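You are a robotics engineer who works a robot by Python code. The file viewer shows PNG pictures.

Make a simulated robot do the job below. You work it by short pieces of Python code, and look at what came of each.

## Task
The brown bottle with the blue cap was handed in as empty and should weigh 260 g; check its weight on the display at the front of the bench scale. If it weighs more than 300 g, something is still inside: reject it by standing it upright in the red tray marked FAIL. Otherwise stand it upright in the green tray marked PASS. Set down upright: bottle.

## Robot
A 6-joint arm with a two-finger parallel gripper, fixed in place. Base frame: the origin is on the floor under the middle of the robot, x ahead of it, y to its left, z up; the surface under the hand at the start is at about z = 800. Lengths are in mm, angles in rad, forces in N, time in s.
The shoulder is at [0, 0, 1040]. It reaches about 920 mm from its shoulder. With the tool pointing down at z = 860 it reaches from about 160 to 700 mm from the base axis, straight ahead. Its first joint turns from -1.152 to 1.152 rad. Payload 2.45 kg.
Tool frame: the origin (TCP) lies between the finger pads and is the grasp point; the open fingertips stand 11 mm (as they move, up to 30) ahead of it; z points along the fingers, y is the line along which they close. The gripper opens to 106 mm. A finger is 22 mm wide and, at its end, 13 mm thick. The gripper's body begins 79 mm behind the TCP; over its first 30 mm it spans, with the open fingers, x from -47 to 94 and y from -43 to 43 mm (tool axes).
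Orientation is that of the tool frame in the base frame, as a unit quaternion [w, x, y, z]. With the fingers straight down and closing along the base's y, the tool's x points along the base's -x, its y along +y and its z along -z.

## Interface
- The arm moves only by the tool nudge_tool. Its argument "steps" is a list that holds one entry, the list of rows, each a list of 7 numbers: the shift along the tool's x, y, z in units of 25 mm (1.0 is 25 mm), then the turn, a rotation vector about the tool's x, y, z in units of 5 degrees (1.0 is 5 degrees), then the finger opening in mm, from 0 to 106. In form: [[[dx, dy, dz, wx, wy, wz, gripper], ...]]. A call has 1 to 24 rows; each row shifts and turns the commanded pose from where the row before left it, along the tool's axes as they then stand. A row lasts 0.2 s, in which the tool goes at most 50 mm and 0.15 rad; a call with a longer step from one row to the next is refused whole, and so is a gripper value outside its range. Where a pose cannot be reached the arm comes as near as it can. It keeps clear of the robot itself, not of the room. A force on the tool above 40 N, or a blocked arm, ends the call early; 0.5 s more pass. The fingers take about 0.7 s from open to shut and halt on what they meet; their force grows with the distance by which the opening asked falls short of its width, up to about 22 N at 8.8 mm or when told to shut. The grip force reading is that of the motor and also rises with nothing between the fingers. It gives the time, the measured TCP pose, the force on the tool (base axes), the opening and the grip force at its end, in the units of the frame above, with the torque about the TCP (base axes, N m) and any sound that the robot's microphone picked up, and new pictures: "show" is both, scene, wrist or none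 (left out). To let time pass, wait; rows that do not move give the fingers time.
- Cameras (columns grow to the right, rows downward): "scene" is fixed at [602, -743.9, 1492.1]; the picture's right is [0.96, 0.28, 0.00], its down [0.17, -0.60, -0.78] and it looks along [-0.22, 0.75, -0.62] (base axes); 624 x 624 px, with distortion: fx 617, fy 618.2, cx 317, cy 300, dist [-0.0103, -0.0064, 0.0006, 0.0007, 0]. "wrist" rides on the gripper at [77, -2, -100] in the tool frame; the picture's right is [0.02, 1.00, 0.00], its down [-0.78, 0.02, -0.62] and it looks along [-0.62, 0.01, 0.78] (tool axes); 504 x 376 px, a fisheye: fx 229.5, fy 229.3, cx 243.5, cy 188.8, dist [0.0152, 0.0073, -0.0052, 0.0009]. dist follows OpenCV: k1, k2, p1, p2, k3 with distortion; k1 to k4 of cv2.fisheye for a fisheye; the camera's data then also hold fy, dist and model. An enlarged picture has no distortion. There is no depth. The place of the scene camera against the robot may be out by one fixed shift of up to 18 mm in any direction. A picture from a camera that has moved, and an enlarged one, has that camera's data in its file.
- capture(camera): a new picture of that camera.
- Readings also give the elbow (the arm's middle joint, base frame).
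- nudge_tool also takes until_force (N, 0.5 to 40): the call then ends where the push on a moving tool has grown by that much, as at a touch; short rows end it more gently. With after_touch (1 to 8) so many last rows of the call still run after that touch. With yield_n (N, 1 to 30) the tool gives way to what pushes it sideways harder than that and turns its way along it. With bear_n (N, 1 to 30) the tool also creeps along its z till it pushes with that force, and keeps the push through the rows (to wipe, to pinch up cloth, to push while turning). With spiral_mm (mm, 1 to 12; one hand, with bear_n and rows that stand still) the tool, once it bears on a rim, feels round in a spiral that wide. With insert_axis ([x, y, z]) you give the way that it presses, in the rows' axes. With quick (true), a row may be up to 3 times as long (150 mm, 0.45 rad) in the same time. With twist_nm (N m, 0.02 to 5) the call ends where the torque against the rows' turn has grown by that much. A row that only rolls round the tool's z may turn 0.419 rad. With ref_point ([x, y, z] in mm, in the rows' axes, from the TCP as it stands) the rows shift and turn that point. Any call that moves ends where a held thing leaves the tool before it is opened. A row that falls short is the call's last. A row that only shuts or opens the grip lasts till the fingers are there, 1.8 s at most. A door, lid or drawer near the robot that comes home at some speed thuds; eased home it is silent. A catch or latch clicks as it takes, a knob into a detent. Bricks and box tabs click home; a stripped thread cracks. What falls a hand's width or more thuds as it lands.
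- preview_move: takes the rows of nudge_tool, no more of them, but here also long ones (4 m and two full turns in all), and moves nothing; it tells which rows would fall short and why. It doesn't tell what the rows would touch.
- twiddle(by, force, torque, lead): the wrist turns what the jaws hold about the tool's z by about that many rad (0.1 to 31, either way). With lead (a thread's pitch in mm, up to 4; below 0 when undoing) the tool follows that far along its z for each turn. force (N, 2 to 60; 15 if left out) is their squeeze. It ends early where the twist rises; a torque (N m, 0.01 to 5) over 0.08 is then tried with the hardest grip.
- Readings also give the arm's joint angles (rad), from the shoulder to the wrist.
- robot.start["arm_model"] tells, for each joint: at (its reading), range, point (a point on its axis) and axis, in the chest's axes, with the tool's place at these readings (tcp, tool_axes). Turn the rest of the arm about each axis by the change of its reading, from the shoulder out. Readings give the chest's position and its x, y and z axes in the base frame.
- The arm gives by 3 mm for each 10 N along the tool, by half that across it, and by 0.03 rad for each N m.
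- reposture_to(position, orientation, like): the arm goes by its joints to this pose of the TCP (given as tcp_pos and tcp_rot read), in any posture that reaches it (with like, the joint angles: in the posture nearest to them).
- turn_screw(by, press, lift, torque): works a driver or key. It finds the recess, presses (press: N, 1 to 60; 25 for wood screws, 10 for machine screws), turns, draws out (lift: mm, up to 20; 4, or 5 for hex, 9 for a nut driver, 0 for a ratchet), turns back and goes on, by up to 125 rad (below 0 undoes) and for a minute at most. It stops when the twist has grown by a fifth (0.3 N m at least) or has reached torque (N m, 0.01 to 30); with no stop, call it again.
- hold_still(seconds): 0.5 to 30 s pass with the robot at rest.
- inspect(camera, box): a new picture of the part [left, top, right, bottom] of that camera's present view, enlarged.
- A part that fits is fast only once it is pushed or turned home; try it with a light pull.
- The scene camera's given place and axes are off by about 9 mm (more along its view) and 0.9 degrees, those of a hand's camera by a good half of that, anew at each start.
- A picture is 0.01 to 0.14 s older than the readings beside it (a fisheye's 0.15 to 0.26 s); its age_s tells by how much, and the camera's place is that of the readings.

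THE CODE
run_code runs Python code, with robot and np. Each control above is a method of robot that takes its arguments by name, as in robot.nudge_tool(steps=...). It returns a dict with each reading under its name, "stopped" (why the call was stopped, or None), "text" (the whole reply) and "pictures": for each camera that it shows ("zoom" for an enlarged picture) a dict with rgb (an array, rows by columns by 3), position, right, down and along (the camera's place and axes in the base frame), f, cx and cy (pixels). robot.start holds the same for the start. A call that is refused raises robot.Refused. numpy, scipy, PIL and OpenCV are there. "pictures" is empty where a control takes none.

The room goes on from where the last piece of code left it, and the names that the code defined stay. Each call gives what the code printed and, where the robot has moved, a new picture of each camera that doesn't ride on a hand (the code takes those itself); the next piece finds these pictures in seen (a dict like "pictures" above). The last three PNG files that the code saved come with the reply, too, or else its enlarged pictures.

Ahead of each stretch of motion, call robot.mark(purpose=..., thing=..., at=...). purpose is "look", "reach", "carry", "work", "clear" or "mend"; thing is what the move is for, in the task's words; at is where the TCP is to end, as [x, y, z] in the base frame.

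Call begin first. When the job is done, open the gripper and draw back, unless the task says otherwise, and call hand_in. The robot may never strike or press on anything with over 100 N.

Request:
begin()

```text
The code runs in /workdir/runs/start0.
time_s: 0.0
tcp_pos: [226.0, -258.3, 1208.9]
tcp_rot: [0.0, 0.001, 1.0, 0.0]
wrist_force: [-0.1, 0.2, 1.2]
ft_torque: [-0.02, -0.04, -0.03]
grip_width: 106.1
finger_force: 0.0
joint angles: [0.85, -0.105, 0.0, 1.274, 0.0, 1.571, -0.85]
elbow: [-21.5, 22.9, 1346.1]
chest position: [0.3, 0.1, 1040.8]
chest axes: [[1.0, 0.0004, 0.0], [-0.0004, 1.0, 0.0], [0.0, 0.0, 1.0]]
at 0 s; pictures: scene
```

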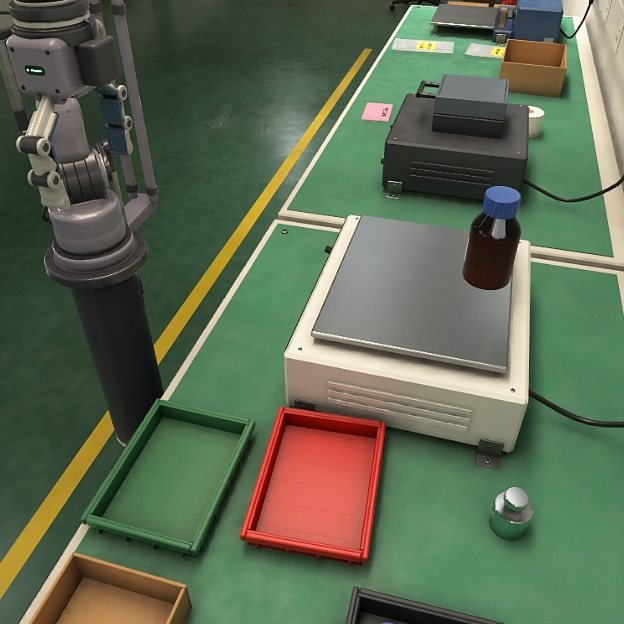

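```python
import pprint
from PIL import Image
s=robot.start
for k,v in s.items():
    if k!='pictures': print(k, v)
for k,p in s['pictures'].items():
    print(k,{a:b for a,b in p.items() if a!='rgb'})
r=robot.capture(camera='wrist')
p=r['pictures']['wrist']; print({a:b for a,b in p.items() if a!='rgb'})
Image.fromarray(p['rgb']).resize((1008,752),Image.LANCZOS).save('w0.png')
r=robot.inspect(camera='scene',box=[420,170,560,310]); Image.fromarray(r['pictures']['zoom']['rgb']).save('z1.png')
print({a:b for a,b in r['pictures']['zoom'].items() if a!='rgb'})
r=robot.inspect(camera='scene',box=[70,330,400,620]); Image.fromarray(r['pictures']['zoom']['rgb']).save('z2.png')
```

```text
stopped None
text time_s: 0.0
tcp_pos: [226.0, -258.3, 1208.9]
tcp_rot: [0.0, 0.001, 1.0, 0.0]
wrist_force: [-0.1, 0.2, 1.2]
ft_torque: [-0.02, -0.04, -0.03]
grip_width: 106.1
finger_force: 0.0
joint angles: [0.85, -0.105, 0.0, 1.274, 0.0, 1.571, -0.85]
elbow: [-21.5, 22.9, 1346.1]
chest position: [0.3, 0.1, 1040.8]
chest axes: [[1.0, 0.0004, 0.0], [-0.0004, 1.0, 0.0], [0.0, 0.0, 1.0]]
time_s 0.0
tcp_pos [226.0, -258.3, 1208.9]
tcp_rot [0.0, 0.001, 1.0, 0.0]
wrist_force [-0.1, 0.2, 1.2]
ft_torque [-0.02, -0.04, -0.03]
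grip_width 106.1
finger_force 0.0
joint angles [0.85, -0.105, 0.0, 1.274, 0.0, 1.571, -0.85]
elbow [-21.5, 22.9, 1346.1]
chest position [0.3, 0.1, 1040.8]
chest axes [[1.0, 0.0004, 0.0], [-0.0004, 1.0, 0.0], [0.0, 0.0, 1.0]]
arm_model {'at': [0.84945, -0.10507, 0.0, 1.27479, -0.00017, 1.57027, -0.8498], 'range': [[-1.11701, 1.11701], [-0.90757, 1.46608], [0.0, 0.0], [0.48869, 2.9147], [-2.86234, 2.86234], [-2.00713, 2.00713], [-3.00197, 3.00197]], 'point': [[0.0, 0.0, -115.0], [0.0, 0.0, 0.0], [-6.5, 7.4, 93.1], [-21.6, 24.6, 310.3], [160.3, -182.3, 394.3], [226.3, -257.4, 394.3], [226.4, -257.4, 330.3]], 'axis': [[0.0, 0.0, -1.0], [0.0, 0.0, 0.0], [0.0, 0.0, 0.0], [0.0, 0.0, 0.0], [0.6604, -0.7509, 0.0], [0.7509, 0.6604, -0.0001], [0.0002, -0.0004, -1.0]], 'slides': [False, False, False, False, False, False, False], 'tcp': [226.4, -257.5, 168.3], 'tool_axes': [[-1.0, -0.0003, -0.0002], [-0.0003, 1.0, -0.0004], [0.0002, -0.0004, -1.0]]}
scene {'position': array([ 602. , -743.9, 1492.1]), 'right': array([0.961 , 0.2765, 0.    ]), 'down': array([ 0.1727, -0.6001, -0.781 ]), 'along': array([-0.216 ,  0.7506, -0.6245]), 'f': 617.0, 'cx': 317.0, 'cy': 300.0, 'fy': 618.2, 'dist': array([-0.0103, -0.0064,  0.0006,  0.0007,  0.    ]), 'model': 'radial', 'age_s': 0.071}
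wrist {'position': array([ 148.9, -259. , 1308.2]), 'right': array([-0.0232,  0.9998, -0.0011]), 'down': array([0.7829, 0.0188, 0.6219]), 'along': array([ 0.6217,  0.0135, -0.7831]), 'f': 229.5, 'cx': 243.5, 'cy': 188.8, 'fy': 229.3, 'dist': array([ 0.0152,  0.0073, -0.0052,  0.0009]), 'model': 'fisheye', 'age_s': 0.234}
{'position': array([ 148.9, -259. , 1308.2]), 'right': array([-0.0232,  0.9998, -0.0011]), 'down': array([0.7829, 0.0188, 0.6219]), 'along': array([ 0.6217,  0.0135, -0.7831]), 'f': 229.5, 'cx': 243.5, 'cy': 188.8, 'fy': 229.3, 'dist': array([ 0.0152,  0.0073, -0.0052,  0.0009]), 'model': 'fisheye', 'age_s': 0.234}
{'position': array([ 602. , -743.9, 1492.1]), 'right': array([0.961 , 0.2765, 0.    ]), 'down': array([ 0.1727, -0.6001, -0.781 ]), 'along': array([-0.216 ,  0.7506, -0.6245]), 'f': 2741.9, 'cx': -457.7, 'cy': 578.8, 'age_s': 0.071}
at 0 s; pictures: w0.png, z1.png, z2.png
```

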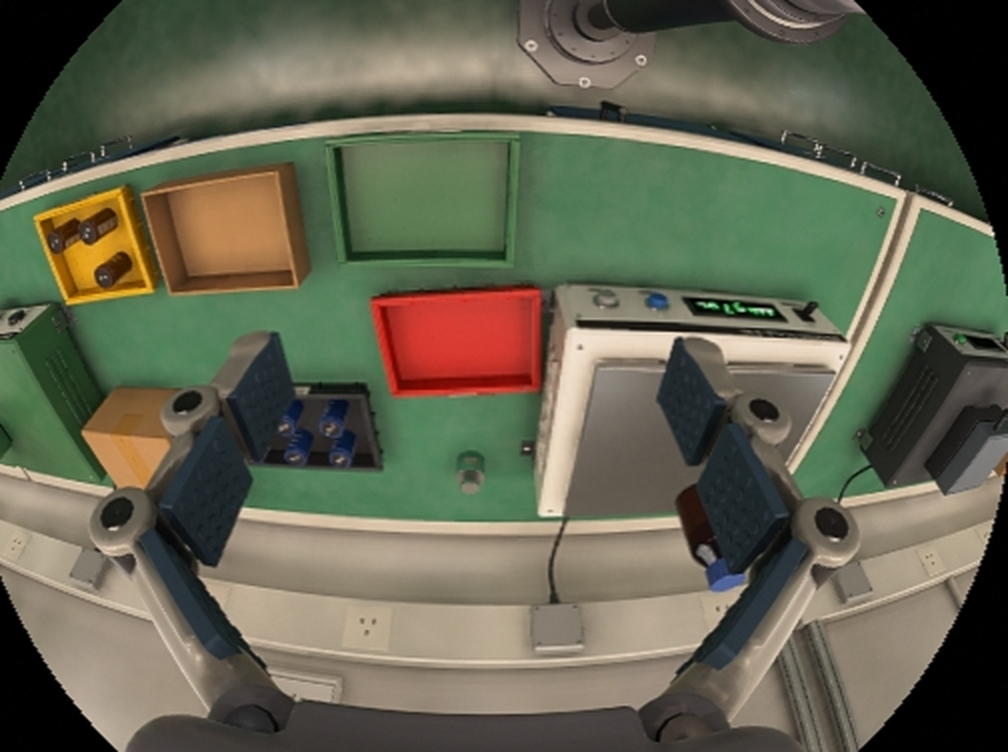

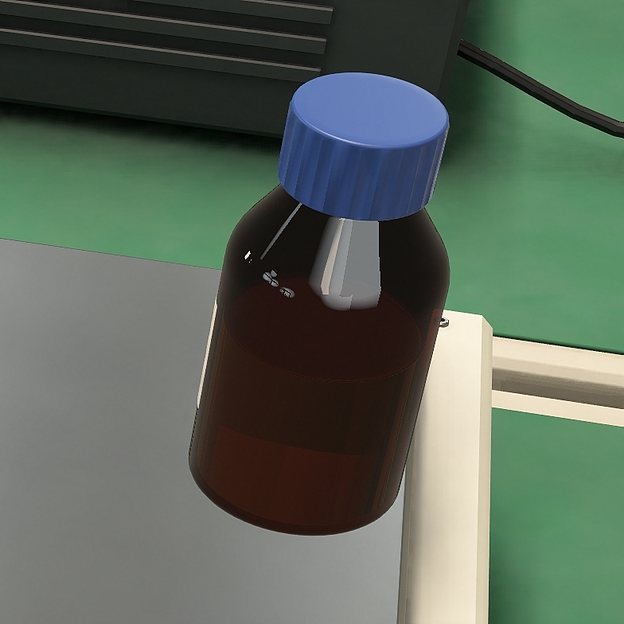

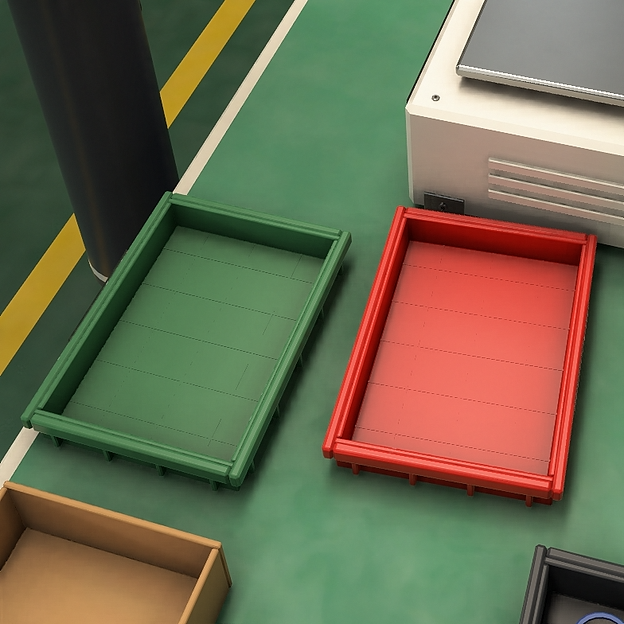

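```python
r=robot.inspect(camera='wrist',box=[330,130,410,180]); a=r['pictures']['zoom']['rgb']; print(a.shape); Image.fromarray(a).rotate(180).save('z1.png')
r=robot.inspect(camera='wrist',box=[270,120,430,200]); a=r['pictures']['zoom']['rgb']; Image.fromarray(a).rotate(180).save('z2.png')
r=robot.inspect(camera='wrist',box=[150,50,290,210]); a=r['pictures']['zoom']['rgb']; Image.fromarray(a).rotate(180).save('z3.png')
```

```text
(504, 504, 3)
at 0 s; pictures: z1.png, z2.png, z3.png
```

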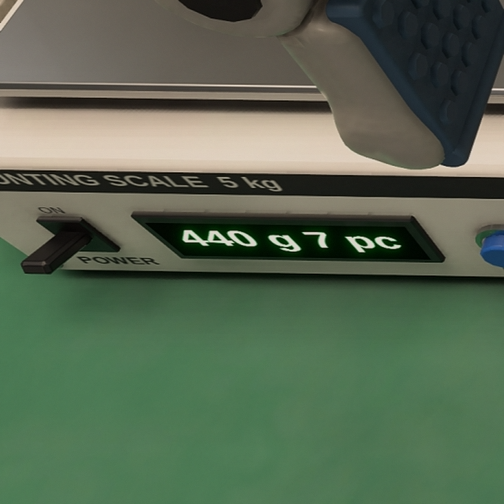

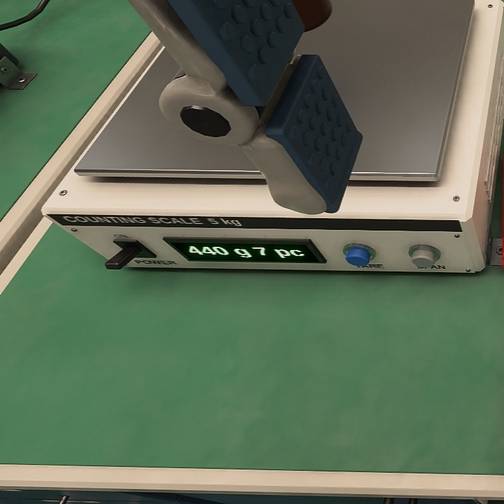

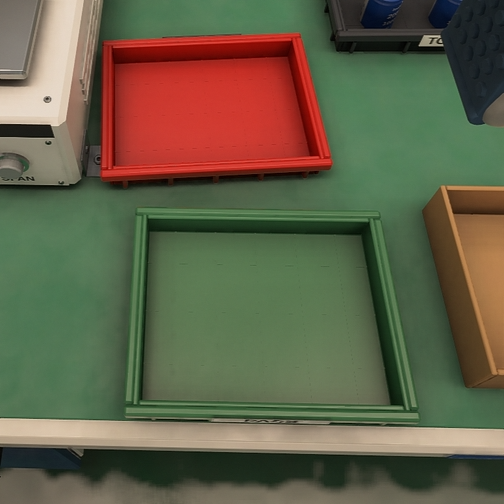

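```python
import cv2
from scipy.spatial.transform import Rotation as Rot
def ray(p,u,v):
    x=(u-p['cx'])/p['f']; y=(v-p['cy'])/p.get('fy',p['f'])
    m=p.get('model')
    if m=='fisheye':
        td=np.hypot(x,y); th=td; k=p['dist']
        for i in range(20):
            th=td/(1+k[0]*th**2+k[1]*th**4+k[2]*th**6+k[3]*th**8)
        d=np.array([np.sin(th)*x/td,np.sin(th)*y/td,np.cos(th)])
    elif m=='radial':
        q=cv2.undistortPoints(np.array([[[x,y]]],float),np.eye(3),np.array(p['dist'])).ravel(); d=np.array([q[0],q[1],1])
    else: d=np.array([x,y,1])
    d=d[0]*p['right']+d[1]*p['down']+d[2]*p['along']
    return np.array(p['position']),d/np.linalg.norm(d)
def onz(p,u,v,z):
    o,d=ray(p,u,v); return o+d*(z-o[2])/d[2]
def tri(*rs):
    A=np.zeros((3,3));b=np.zeros(3)
    for o,d in rs:
        M=np.eye(3)-np.outer(d,d);A+=M;b+=M@o
    X=np.linalg.solve(A,b)
    return X.round(1),[round(np.linalg.norm(np.cross(X-o,d)),1) for o,d in rs]
def proj(p,X):
    v=np.array(X,float)-p['position']; c=np.array([v@p['right'],v@p['down'],v@p['along']])
    m=p.get('model')
    if m=='fisheye':
        r=np.hypot(c[0],c[1]); th=np.arctan2(r,c[2]);k=p['dist']; td=th*(1+k[0]*th**2+k[1]*th**4+k[2]*th**6+k[3]*th**8); x,y=td*c[0]/r,td*c[1]/r
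    elif m=='radial':
        x,y=cv2.projectPoints(c[None],np.zeros(3),np.zeros(3),np.eye(3),np.array(p['dist']))[0].ravel()
    else: x,y=c[0]/c[2],c[1]/c[2]
    return np.array([p['cx']+p['f']*x,p['cy']+p.get('fy',p['f'])*y])
def zoom(cam,box,fn=None,sc=1):
    p=robot.inspect(camera=cam,box=box)['pictures']['zoom']
    if fn:
        im=Image.fromarray(p['rgb'])
        if sc!=1: im=im.resize((int(im.width*sc),int(im.height*sc)),Image.LANCZOS)
        im.save(fn)
    return p
wb=zoom('wrist',[325,235,390,300],'z1.png')
wt=zoom('wrist',[175,120,295,240],'z2.png',2)
st=zoom('scene',[230,330,540,580],'z3.png',2)
sb=zoom('scene',[420,170,560,310])
for p in (wb,wt,st,sb): print(p['rgb'].shape,{a:b for a,b in p.items() if a!='rgb'})
```

```text
(504, 504, 3) {'position': array([ 148.9, -259. , 1308.2]), 'right': array([-0.0232,  0.9998, -0.0011]), 'down': array([0.7829, 0.0188, 0.6219]), 'along': array([ 0.6217,  0.0135, -0.7831]), 'f': 1164.6, 'cx': -437.2, 'cy': -229.3, 'age_s': 0.234}
(504, 504, 3) {'position': array([ 148.9, -259. , 1308.2]), 'right': array([-0.0232,  0.9998, -0.0011]), 'down': array([0.7829, 0.0188, 0.6219]), 'along': array([ 0.6217,  0.0135, -0.7831]), 'f': 912.8, 'cx': 289.2, 'cy': 290.4, 'age_s': 0.234}
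(624, 624, 3) {'position': array([ 602. , -743.9, 1492.1]), 'right': array([0.961 , 0.2765, 0.    ]), 'down': array([ 0.1727, -0.6001, -0.781 ]), 'along': array([-0.216 ,  0.7506, -0.6245]), 'f': 1238.7, 'cx': 175.2, 'cy': 0.7, 'age_s': 0.071}
(624, 624, 3) {'position': array([ 602. , -743.9, 1492.1]), 'right': array([0.961 , 0.2765, 0.    ]), 'down': array([ 0.1727, -0.6001, -0.781 ]), 'along': array([-0.216 ,  0.7506, -0.6245]), 'f': 2741.9, 'cx': -457.7, 'cy': 578.8, 'age_s': 0.071}
at 0 s; pictures: z1.png, z2.png, z3.png
```

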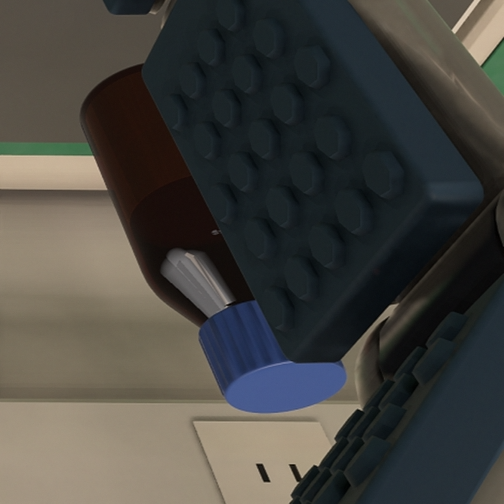

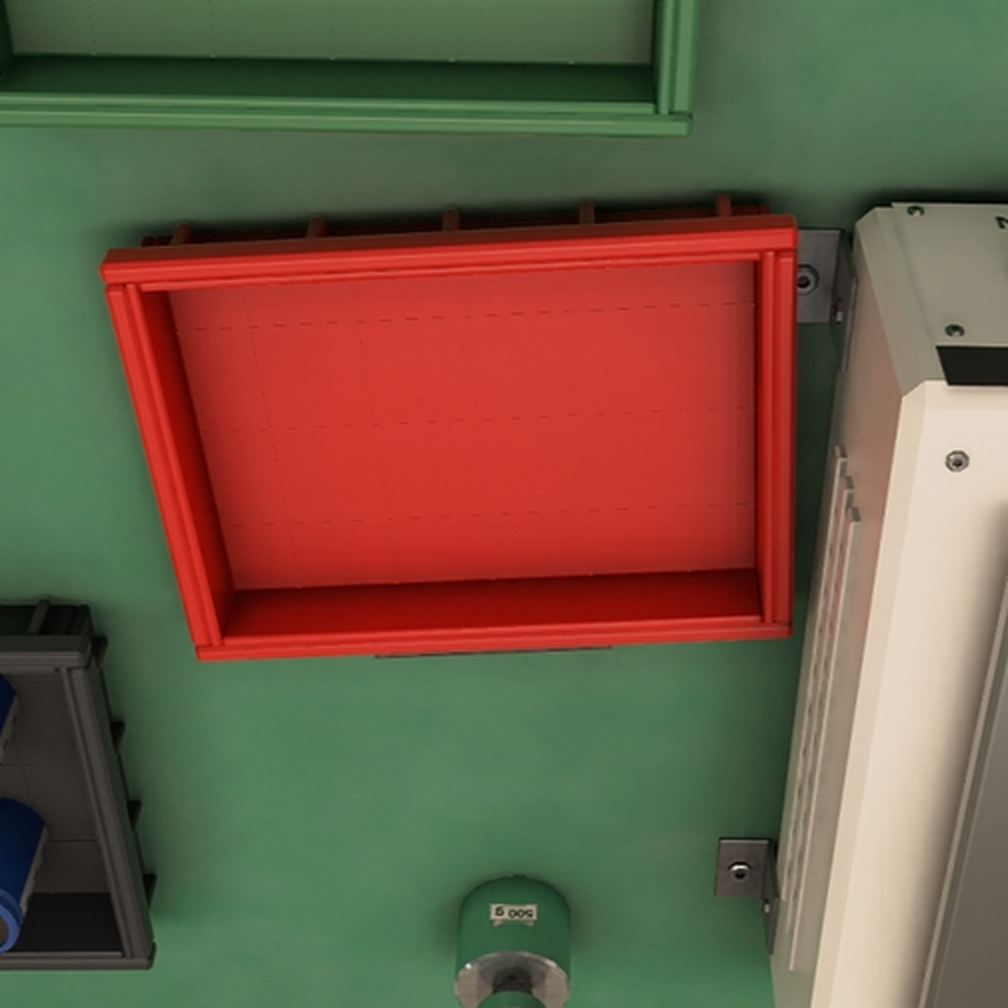

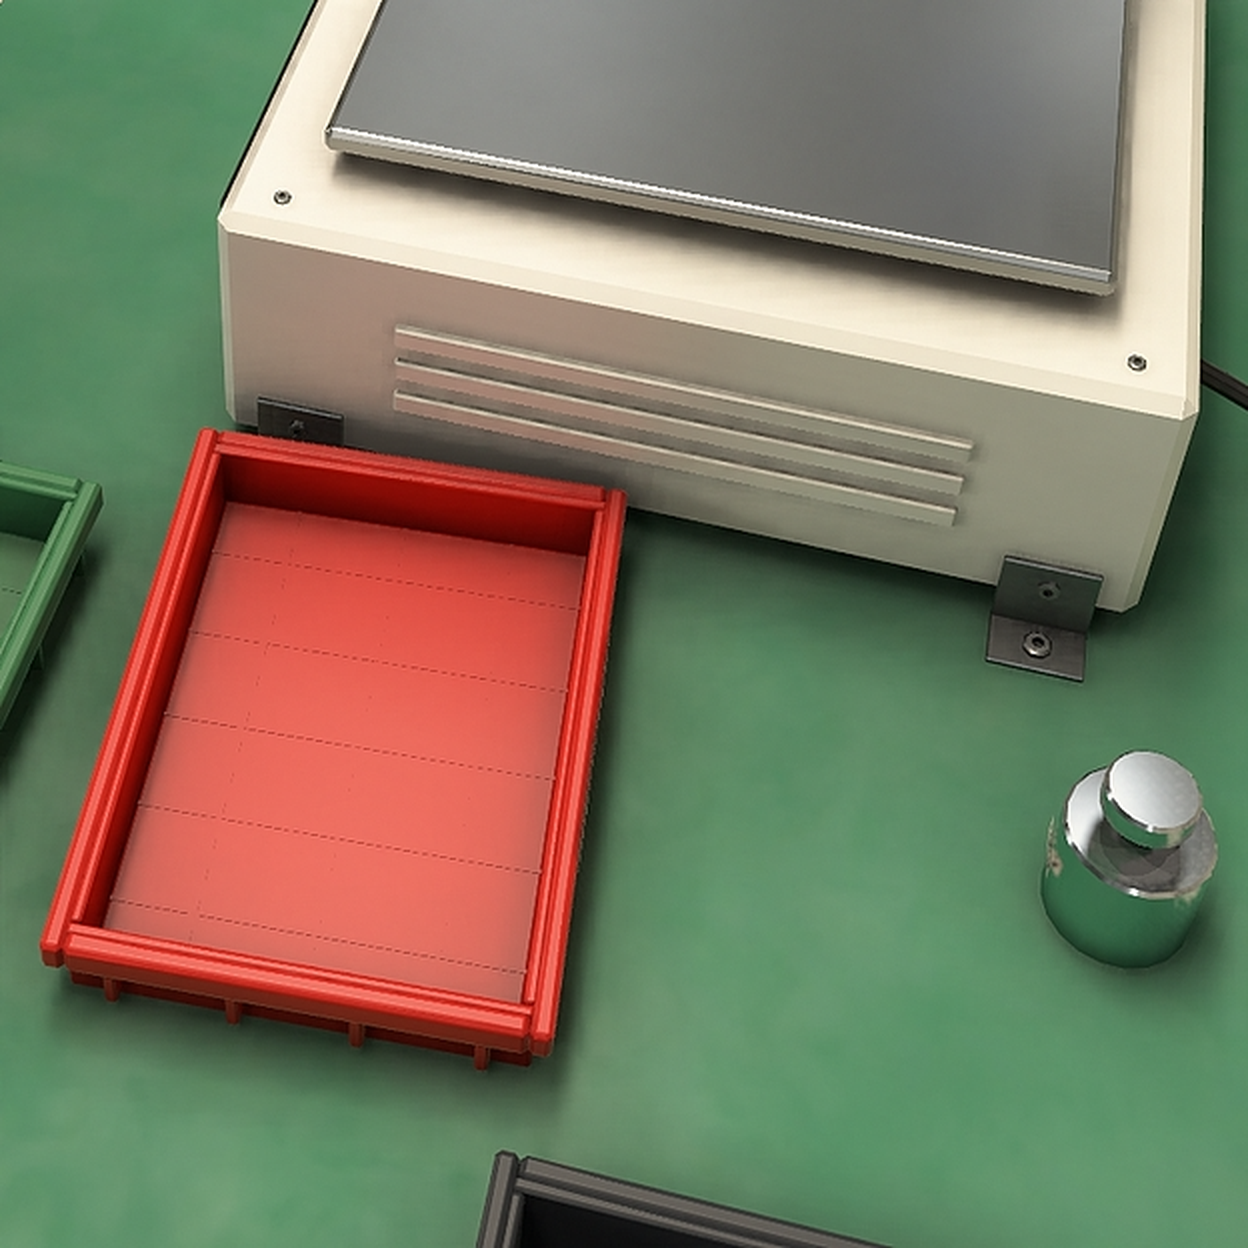

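```python
pairs={'tray near-right(-x,-y)':((104,263),(45,945)),'tray(-x,+y)':((795,226),(205,431)),'tray(+x,+y)':((790,637),(625,493)),'tray(+x,-y)':((198,659),(550,1039)),
'screw':((957,461),(282,197)),'bolt':((740,871),(1037,643)),'floor(+x,+y)':((756,568),(586,556))}
for k,(a,b) in pairs.items():
    print(k,tri(ray(wt,a[0]/2,a[1]/2),ray(st,b[0]/2,b[1]/2)), onz(wt,a[0]/2,a[1]/2,800).round(), onz(st,b[0]/2,b[1]/2,800).round())
print('cap',tri(ray(wb,286,384),ray(sb,370,110)))
X=tri(ray(wb,286,384),ray(sb,370,110))[0]
d=np.linalg.norm(X-sb['position']); print(d)
for z in (1030,1050,1070):
    print(z,onz(sb,370,110,z),np.linalg.norm(onz(sb,290,104,z)-onz(sb,449,119,z)))
for z in (890,900,910,920,930):
    print(z,onz(sb,297,470,z),np.linalg.norm(onz(sb,189,460,z)-onz(sb,404,482,z)))
```

```text
tray near-right(-x,-y) (array([ 410.5, -393.3,  831.9]), [np.float64(1.4), np.float64(1.4)]) [ 429. -401.  800.] [ 400. -378.  800.]
tray(-x,+y) (array([ 392.6, -193.4,  831.9]), [np.float64(2.8), np.float64(2.8)]) [ 411. -187.  800.] [ 381. -170.  800.]
tray(+x,+y) (array([ 540.9, -182.5,  837.4]), [np.float64(4.6), np.float64(4.6)]) [ 577. -173.  800.] [ 535. -156.  800.]
tray(+x,-y) (array([ 558.1, -381.9,  836.4]), [np.float64(2.9), np.float64(2.9)]) [ 592. -389.  800.] [ 554. -365.  800.]
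screw (array([ 412.3, -158.6,  919.5]), [np.float64(3.9), np.float64(3.9)]) [ 498. -124.  800.] [371. -42. 800.]
bolt (array([ 682.5, -186.5,  812.7]), [np.float64(4.7), np.float64(4.7)]) [ 701. -181.  800.] [ 682. -182.  800.]
floor(+x,+y) (array([ 531. , -192.8,  812.7]), [np.float64(4.5), np.float64(4.5)]) [ 545. -188.  800.] [ 528. -188.  800.]
cap (array([ 640.2,   49.2, 1082.9]), [np.float64(5.8), np.float64(5.8)])
893.258915432698
1030 [ 643.94977412  137.69668392 1030.        ] 53.10814006863561
1050 [ 642.13415957   99.5405842  1050.        ] 50.80958390898897
1070 [ 640.31854502   61.38448449 1070.        ] 48.51102774934233
890 [644.26261337 118.92853066 890.        ] 77.78421391650593
900 [643.56069321 104.59821127 900.        ] 76.4923319381552
910 [642.85877304  90.26789188 910.        ] 75.20044995980423
920 [642.15685287  75.93757248 920.        ] 73.90856798145334
930 [641.4549327   61.60725309 930.        ] 72.6166860031025
at 0 s; pictures: none, as the robot has not moved
```

```python
from PIL import ImageDraw
def overlay(p,c,prof,fn,sc=2):
    im=Image.fromarray(p['rgb']).resize((p['rgb'].shape[1]*sc,p['rgb'].shape[0]*sc),Image.LANCZOS); d=ImageDraw.Draw(im)
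    for z,r in prof:
        pts=[tuple(proj(p,[c[0]+r*np.cos(a),c[1]+r*np.sin(a),z])*sc) for a in np.linspace(0,2*np.pi,60)]
        d.line(pts,fill=(255,255,0),width=1)
    im.save(fn)
c=onz(sb,370,110,1080); print(c)
overlay(sb,c,[(1080,23.5),(1052,24),(1022,36),(935,36)],'z1.png')
def Rtool(yaw,lean):
    R0=np.diag([-1.,1,-1])
    return Rot.from_euler('z',yaw,degrees=True).as_matrix()@Rot.from_euler('y',-lean,degrees=True).as_matrix()@R0
def q2R(q): return Rot.from_quat([q[1],q[2],q[3],q[0]]).as_matrix()
def rows_from(poses,P0,R0):
    rows=[];P,R=np.array(P0,float),R0
    for Pn,Rn,g in poses:
        rows.append([*(R.T@(np.array(Pn)-P)/25),*(Rot.from_matrix(R.T@Rn).as_rotvec(degrees=True)/5),g]); P,R=np.array(Pn,float),Rn
    return [[float(x) for x in r] for r in rows]
P0=np.array(s['tcp_pos']);R0=q2R(s['tcp_rot'])
for lean in (0,15,25,35):
    Rg=Rtool(4.4,lean);Rp=Rtool(-31,lean);G=np.array([640,49,1066.])
    poses=[(G-80*Rg[:,2],Rg,106),(G,Rg,106),(G+[0,0,50],Rg,106),([475,-288,1050],Rp,106),([475,-288,940],Rp,106)]
    print(lean,robot.preview_move(steps=[rows_from(poses,P0,R0)])['text'])
```

```text
[ 639.41073775   42.30643463 1080.        ]
0 would fall short: row 1, 2, 3 (row 1: the arm is stretched; short by 55.0 mm and 0.0 rad; another posture of the arm reaches the last pose)
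15 every row is in reach
25 every row is in reach
35 every row is in reach
at 0 s; pictures: scene, z1.png
```

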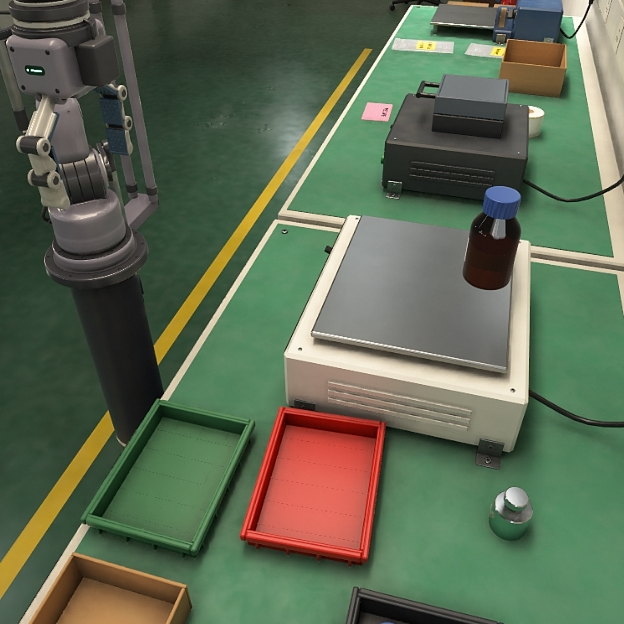

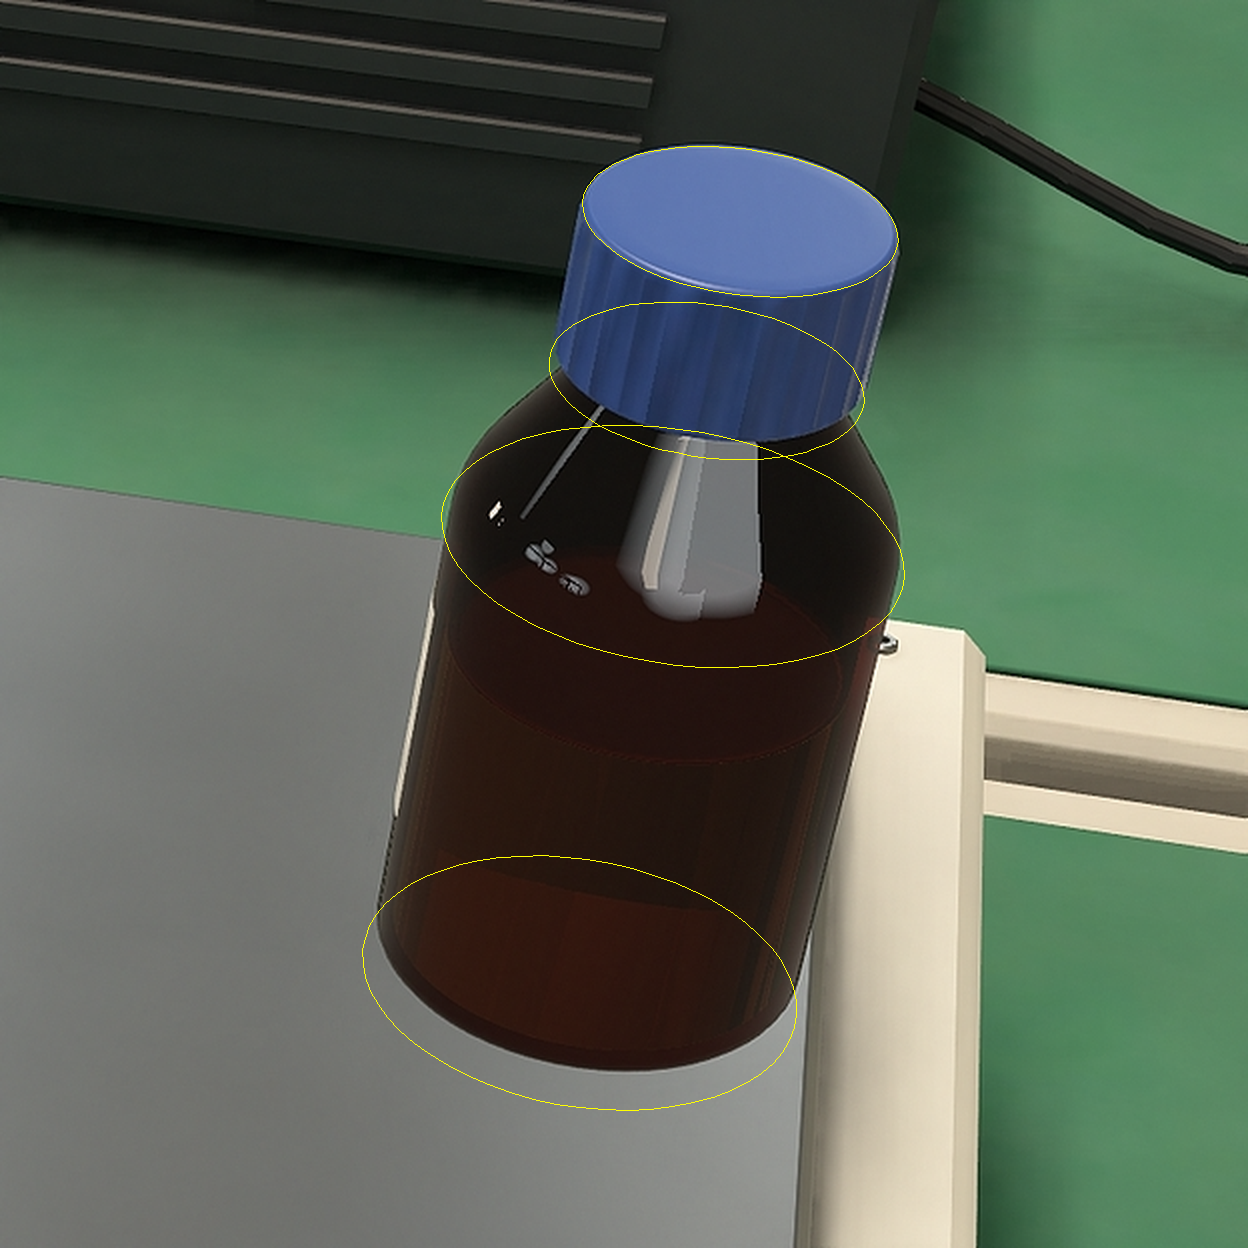

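```python
from scipy.spatial.transform import Slerp
from scipy.interpolate import splprep, splev
cur={'P':P0.copy(),'R':R0.copy(),'g':106}
def ease(t): return 0.5-0.5*np.cos(np.pi*t)
def path(ctrl,Rn,n,g=None):
    # Bezier through control points from the commanded pose, eased
    pts=[cur['P']]+[np.array(c,float) for c in ctrl]
    def bez(t):
        q=list(pts)
        while len(q)>1: q=[(1-t)*a+t*b for a,b in zip(q,q[1:])]
        return q[0]
    ts=np.linspace(0,1,400); B=np.array([bez(t) for t in ts]); L=np.r_[0,np.cumsum(np.linalg.norm(np.diff(B,axis=0),axis=1))]
    sl=Slerp([0,1],Rot.from_matrix([cur['R'],Rn])); g=cur['g'] if g is None else g
    out=[]
    for i in range(1,n+1):
        e=ease(i/n); out.append((bez(np.interp(e*L[-1],L,ts)),sl(e).as_matrix(),cur['g']+(g-cur['g'])*e))
    return out
def go(poses,**kw):
    rows=rows_from(poses,cur['P'],cur['R'])
    r=robot.nudge_tool(steps=[rows],**kw)
    if r['stopped']: cur['P']=np.array(r['tcp_pos'],float); cur['R']=q2R(r['tcp_rot'])
    else: cur['P'],cur['R']=np.array(poses[-1][0],float),poses[-1][1]
    cur['g']=poses[-1][2]
    print(r['text']); return r
Rg=Rtool(0,20)
pre=np.array([640,47,1072.])-80*Rg[:,2]
poses=path([[450,-60,1215],pre],Rg,18)
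rows=rows_from(poses,cur['P'],cur['R']); print(pre,max(np.linalg.norm(r[:3])*25 for r in rows))
pv=robot.preview_move(steps=[rows])['text']; print(pv)
if 'every row' in pv:
    robot.mark(purpose='reach',thing='brown bottle with the blue cap',at=[float(x) for x in pre])
    r=go(poses)
    w1=robot.capture(camera='wrist')['pictures']['wrist']
    Image.fromarray(w1['rgb']).resize((1008,752),Image.LANCZOS).save('w1.png')
    print(proj(w1,[640,47,1080]))
```

```text
[ 612.63838853   47.         1147.17540966] 43.36068835313343
every row is in reach
time_s: 4.0
tcp_pos: [613.3, 49.7, 1146.8]
tcp_rot: [0.174, -0.001, 0.985, -0.001]
wrist_force: [0.3, 0.3, 0.5]
ft_torque: [-0.03, -0.03, 0.02]
grip_width: 106.1
finger_force: 0.0
joint angles: [-0.093, 0.515, 0.0, 1.407, -0.037, 1.223, 0.098]
elbow: [154.0, 12.9, 1309.0]
joints allow a turn about the tool's z of: [2.793, -2.967]
chest position: [0.3, 0.1, 1040.8]
chest axes: [[1.0, 0.0, 0.0], [0.0, 1.0, 0.0], [0.0, 0.0, 1.0]]
[239.94384583 136.15803065]
at 4 s; pictures: scene, w1.png
```

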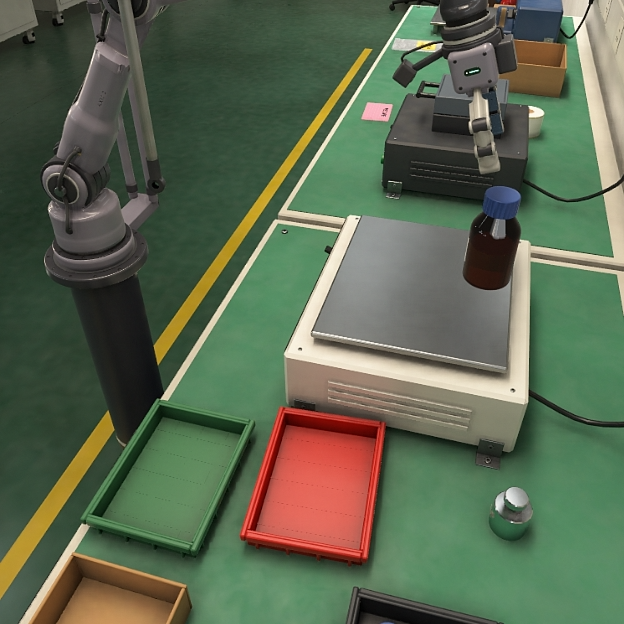

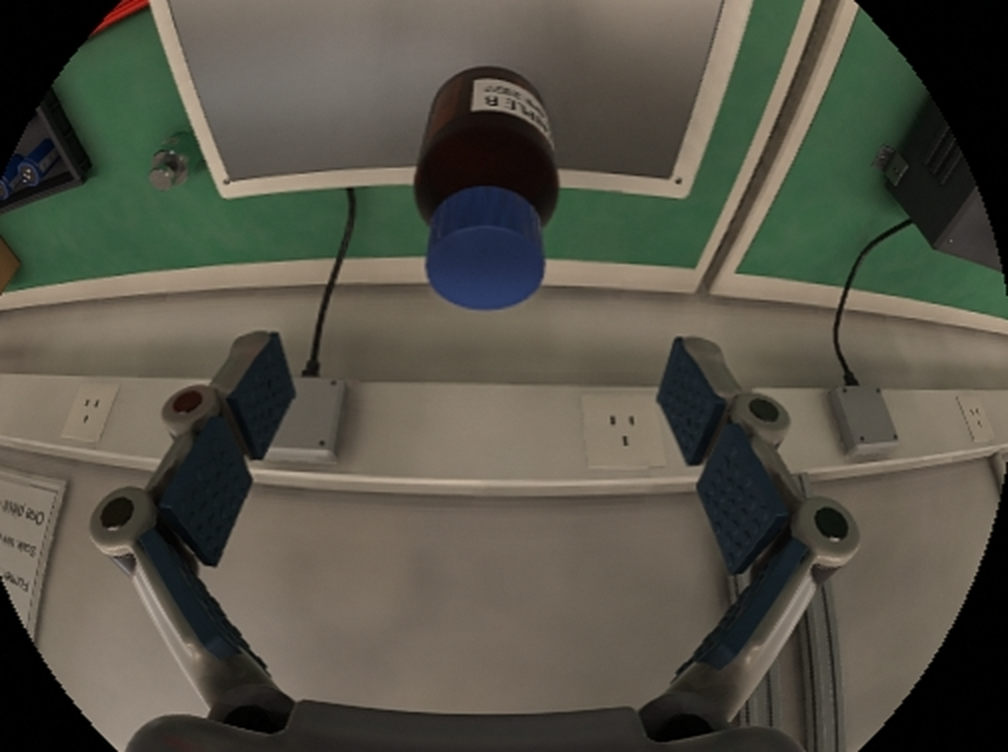

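```python
r=robot.capture(camera='wrist'); print(r['text'])
wz=zoom('wrist',[175,25,310,160],'z1.png',2); print({a:b for a,b in wz.items() if a!='rgb'})
sz=zoom('scene',[390,20,580,230],'z2.png',2)
def capfit(p):
    a=p['rgb'].astype(int); m=((a[...,2]>a[...,0]+25)&(a[...,2]>a[...,1]+15)).astype(np.uint8)
    n,l,stt,_=cv2.connectedComponentsWithStats(m); i=1+np.argmax(stt[1:,4]); return stt[i]
print(capfit(wz))
```

```text
taken
{'position': array([ 505.1,   48.4, 1213.5]), 'right': array([-0.0222,  0.9997, -0.0111]), 'down': array([0.5233, 0.0211, 0.8518]), 'along': array([ 0.8518,  0.013 , -0.5236]), 'f': 661.8, 'cx': 255.7, 'cy': 587.2, 'age_s': 0.217}
[  166   296   175   194 27487]
at 4 s; pictures: z1.png, z2.png
```

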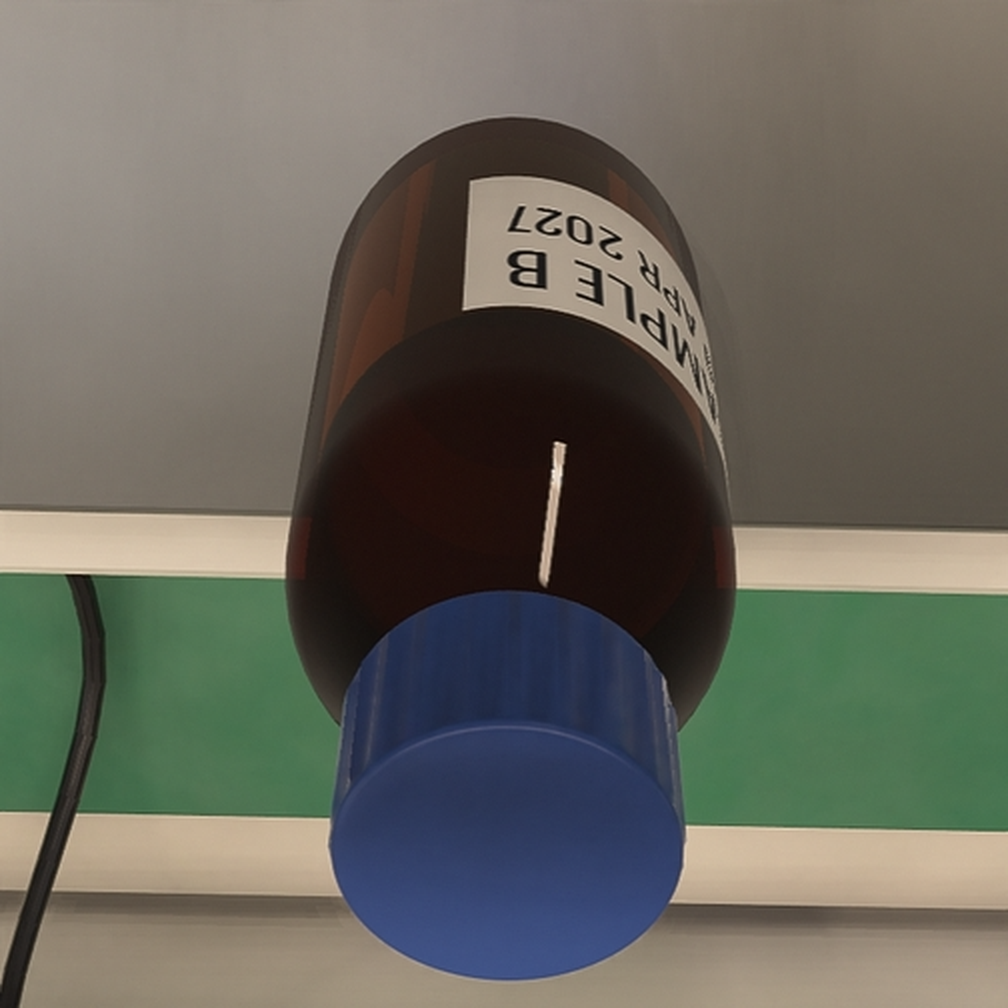

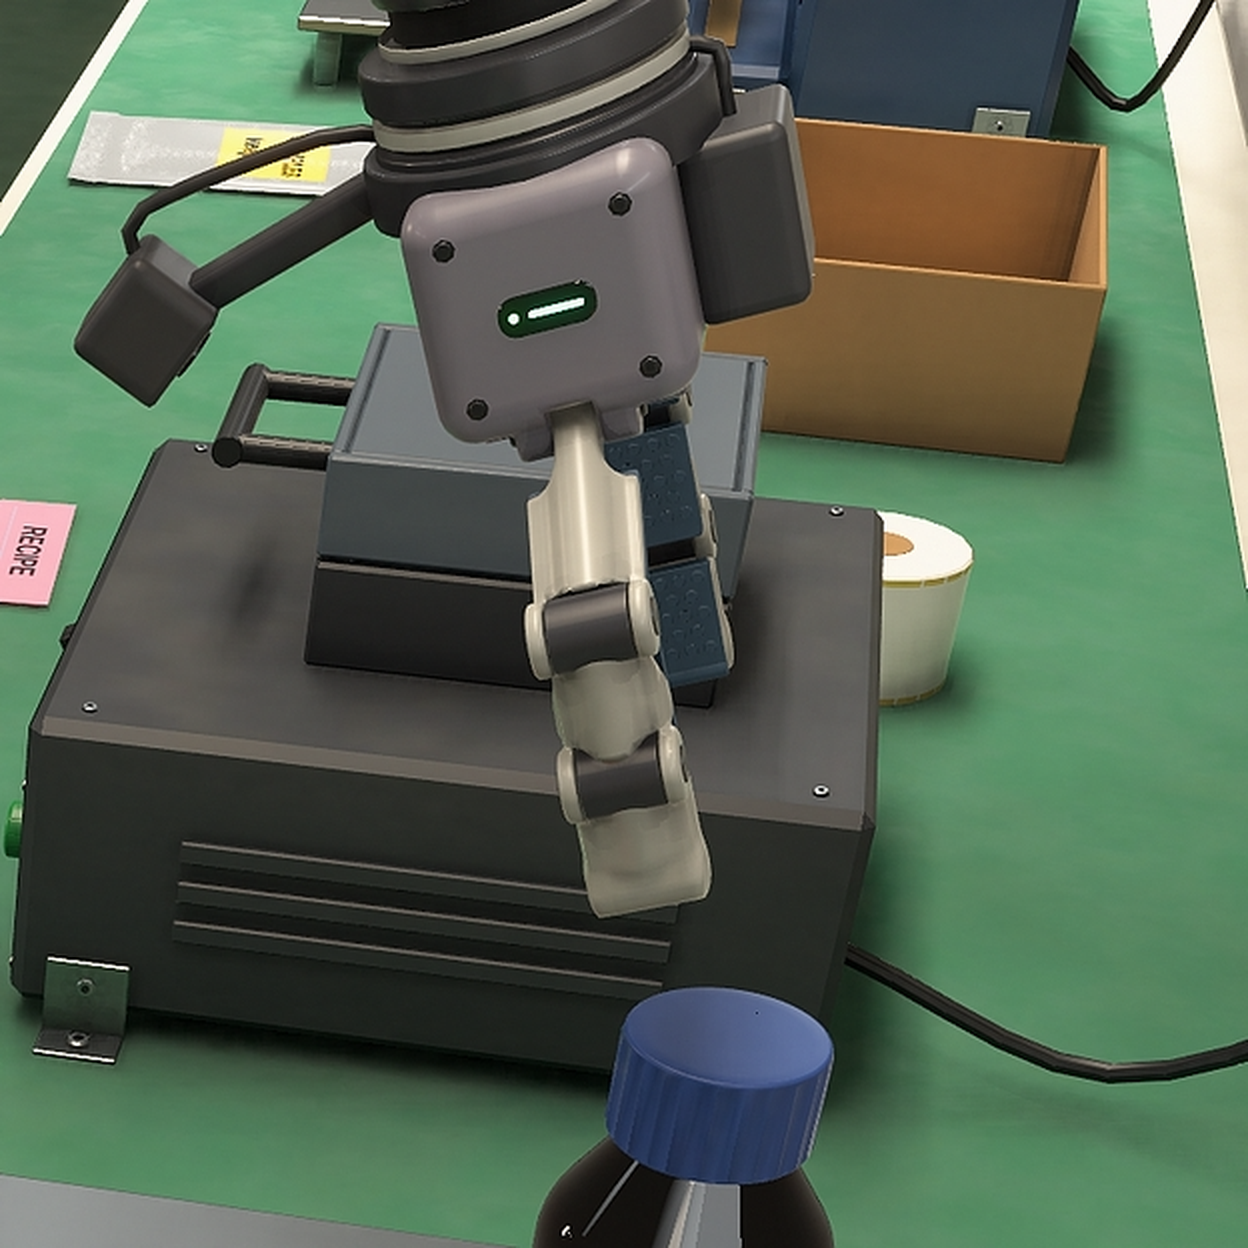

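```python
from scipy.optimize import least_squares
rim=np.array([(507,980),(331,848),(684,860),(508,724),(385,940),(625,945)])/2
def res(x,r):
    return [np.linalg.norm(onz(wz,u,v,x[2])[:2]-x[:2])-r for u,v in rim]
for rr in (23,23.5,24,24.5):
    f=least_squares(res,[640,50,1080],args=(rr,)); print(rr,f.x.round(1),np.round(f.fun,1))
uv=proj(wz,f.x)
print('w-w',tri(ray(wz,*uv),ray(wb,286,384)))
print('w-s',tri(ray(wz,*uv),ray(sb,370,110)))
print('all',tri(ray(wz,*uv),ray(sb,370,110),ray(wb,286,384)))
# fingertips in tool frame
Pm=np.array([613.3,49.7,1146.8]);Rm=q2R([0.174,-0.001,0.985,-0.001])
for name,(u,v),y in [('L tip near',(277,333),-53),('L tip far',(294,391),-53),('L base far',(262,458),-53),('L base near',(228,400),-53),('R tip near',(678,338),53),('R tip far',(658,397),53),('R base far',(694,464),53),('R base near',(724,405),53)]:
    o,d=ray(w1,u/2,v/2); o=Rm.T@(o-Pm); d=Rm.T@d; print(name,(o+d*(y-o[1])/d[1]).round(1))
# scene camera against the near fingertip's outer edge
print(proj(sz,Pm+Rm@np.array([0,-53,11]))*2,proj(sz,Pm+Rm@np.array([0,-66,11]))*2,proj(sz,Pm+Rm@np.array([0,53,11]))*2,proj(sz,wz['position'])*2)
```

```text
23 [ 632.5   49.3 1087.4] [ 0.3  0.1  0.2 -0.1 -0.2 -0.3]
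23.5 [ 635.2   49.3 1084.7] [ 0.3  0.1  0.2 -0.1 -0.2 -0.3]
24 [ 638.    49.3 1081.9] [ 0.3  0.1  0.2 -0.1 -0.2 -0.3]
24.5 [ 640.8   49.3 1079.2] [ 0.3  0.1  0.2 -0.1 -0.2 -0.3]
w-w (array([ 632.1,   48.2, 1090.2]), [np.float64(2.0), np.float64(2.0)])
w-s (array([ 640.6,   48.9, 1077.7]), [np.float64(1.3), np.float64(1.3)])
all (array([ 639.6,   49.3, 1082.4]), [np.float64(1.5), np.float64(5.3), np.float64(6.3)])
L tip near [ 19.7 -53.   -8.5]
L tip far [  0.4 -53.   -8.3]
L base far [  1.  -53.  -33.8]
L base near [ 21.8 -53.  -36.8]
R tip near [14.2 53.   1.1]
R tip far [-8.2 53.   2. ]
R base far [ -4.  53. -29.]
R base near [ 17.  53. -30.]
[660.10308578 887.91651033] [656.26577246 915.13855193] [688.11302066 689.21300352] [209.15713653 392.40246266]
at 4 s; pictures: none, as the robot has not moved
```

```python
wa=zoom('wrist',[60,50,140,130],'z1.png',2)
wc=zoom('wrist',[305,55,375,125],'z2.png',2)
wf=zoom('wrist',[95,150,165,240],'z3.png',2)
wg=zoom('wrist',[315,155,395,240],'z4.png',2)
im=Image.new('RGB',(2016,1008)); im.paste(Image.open('z3.png'),(0,0)); im.paste(Image.open('z4.png'),(1008,0)); im.save('z3.png')
import os; os.remove('z4.png')
```

```text
at 4 s; pictures: z1.png, z2.png
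```

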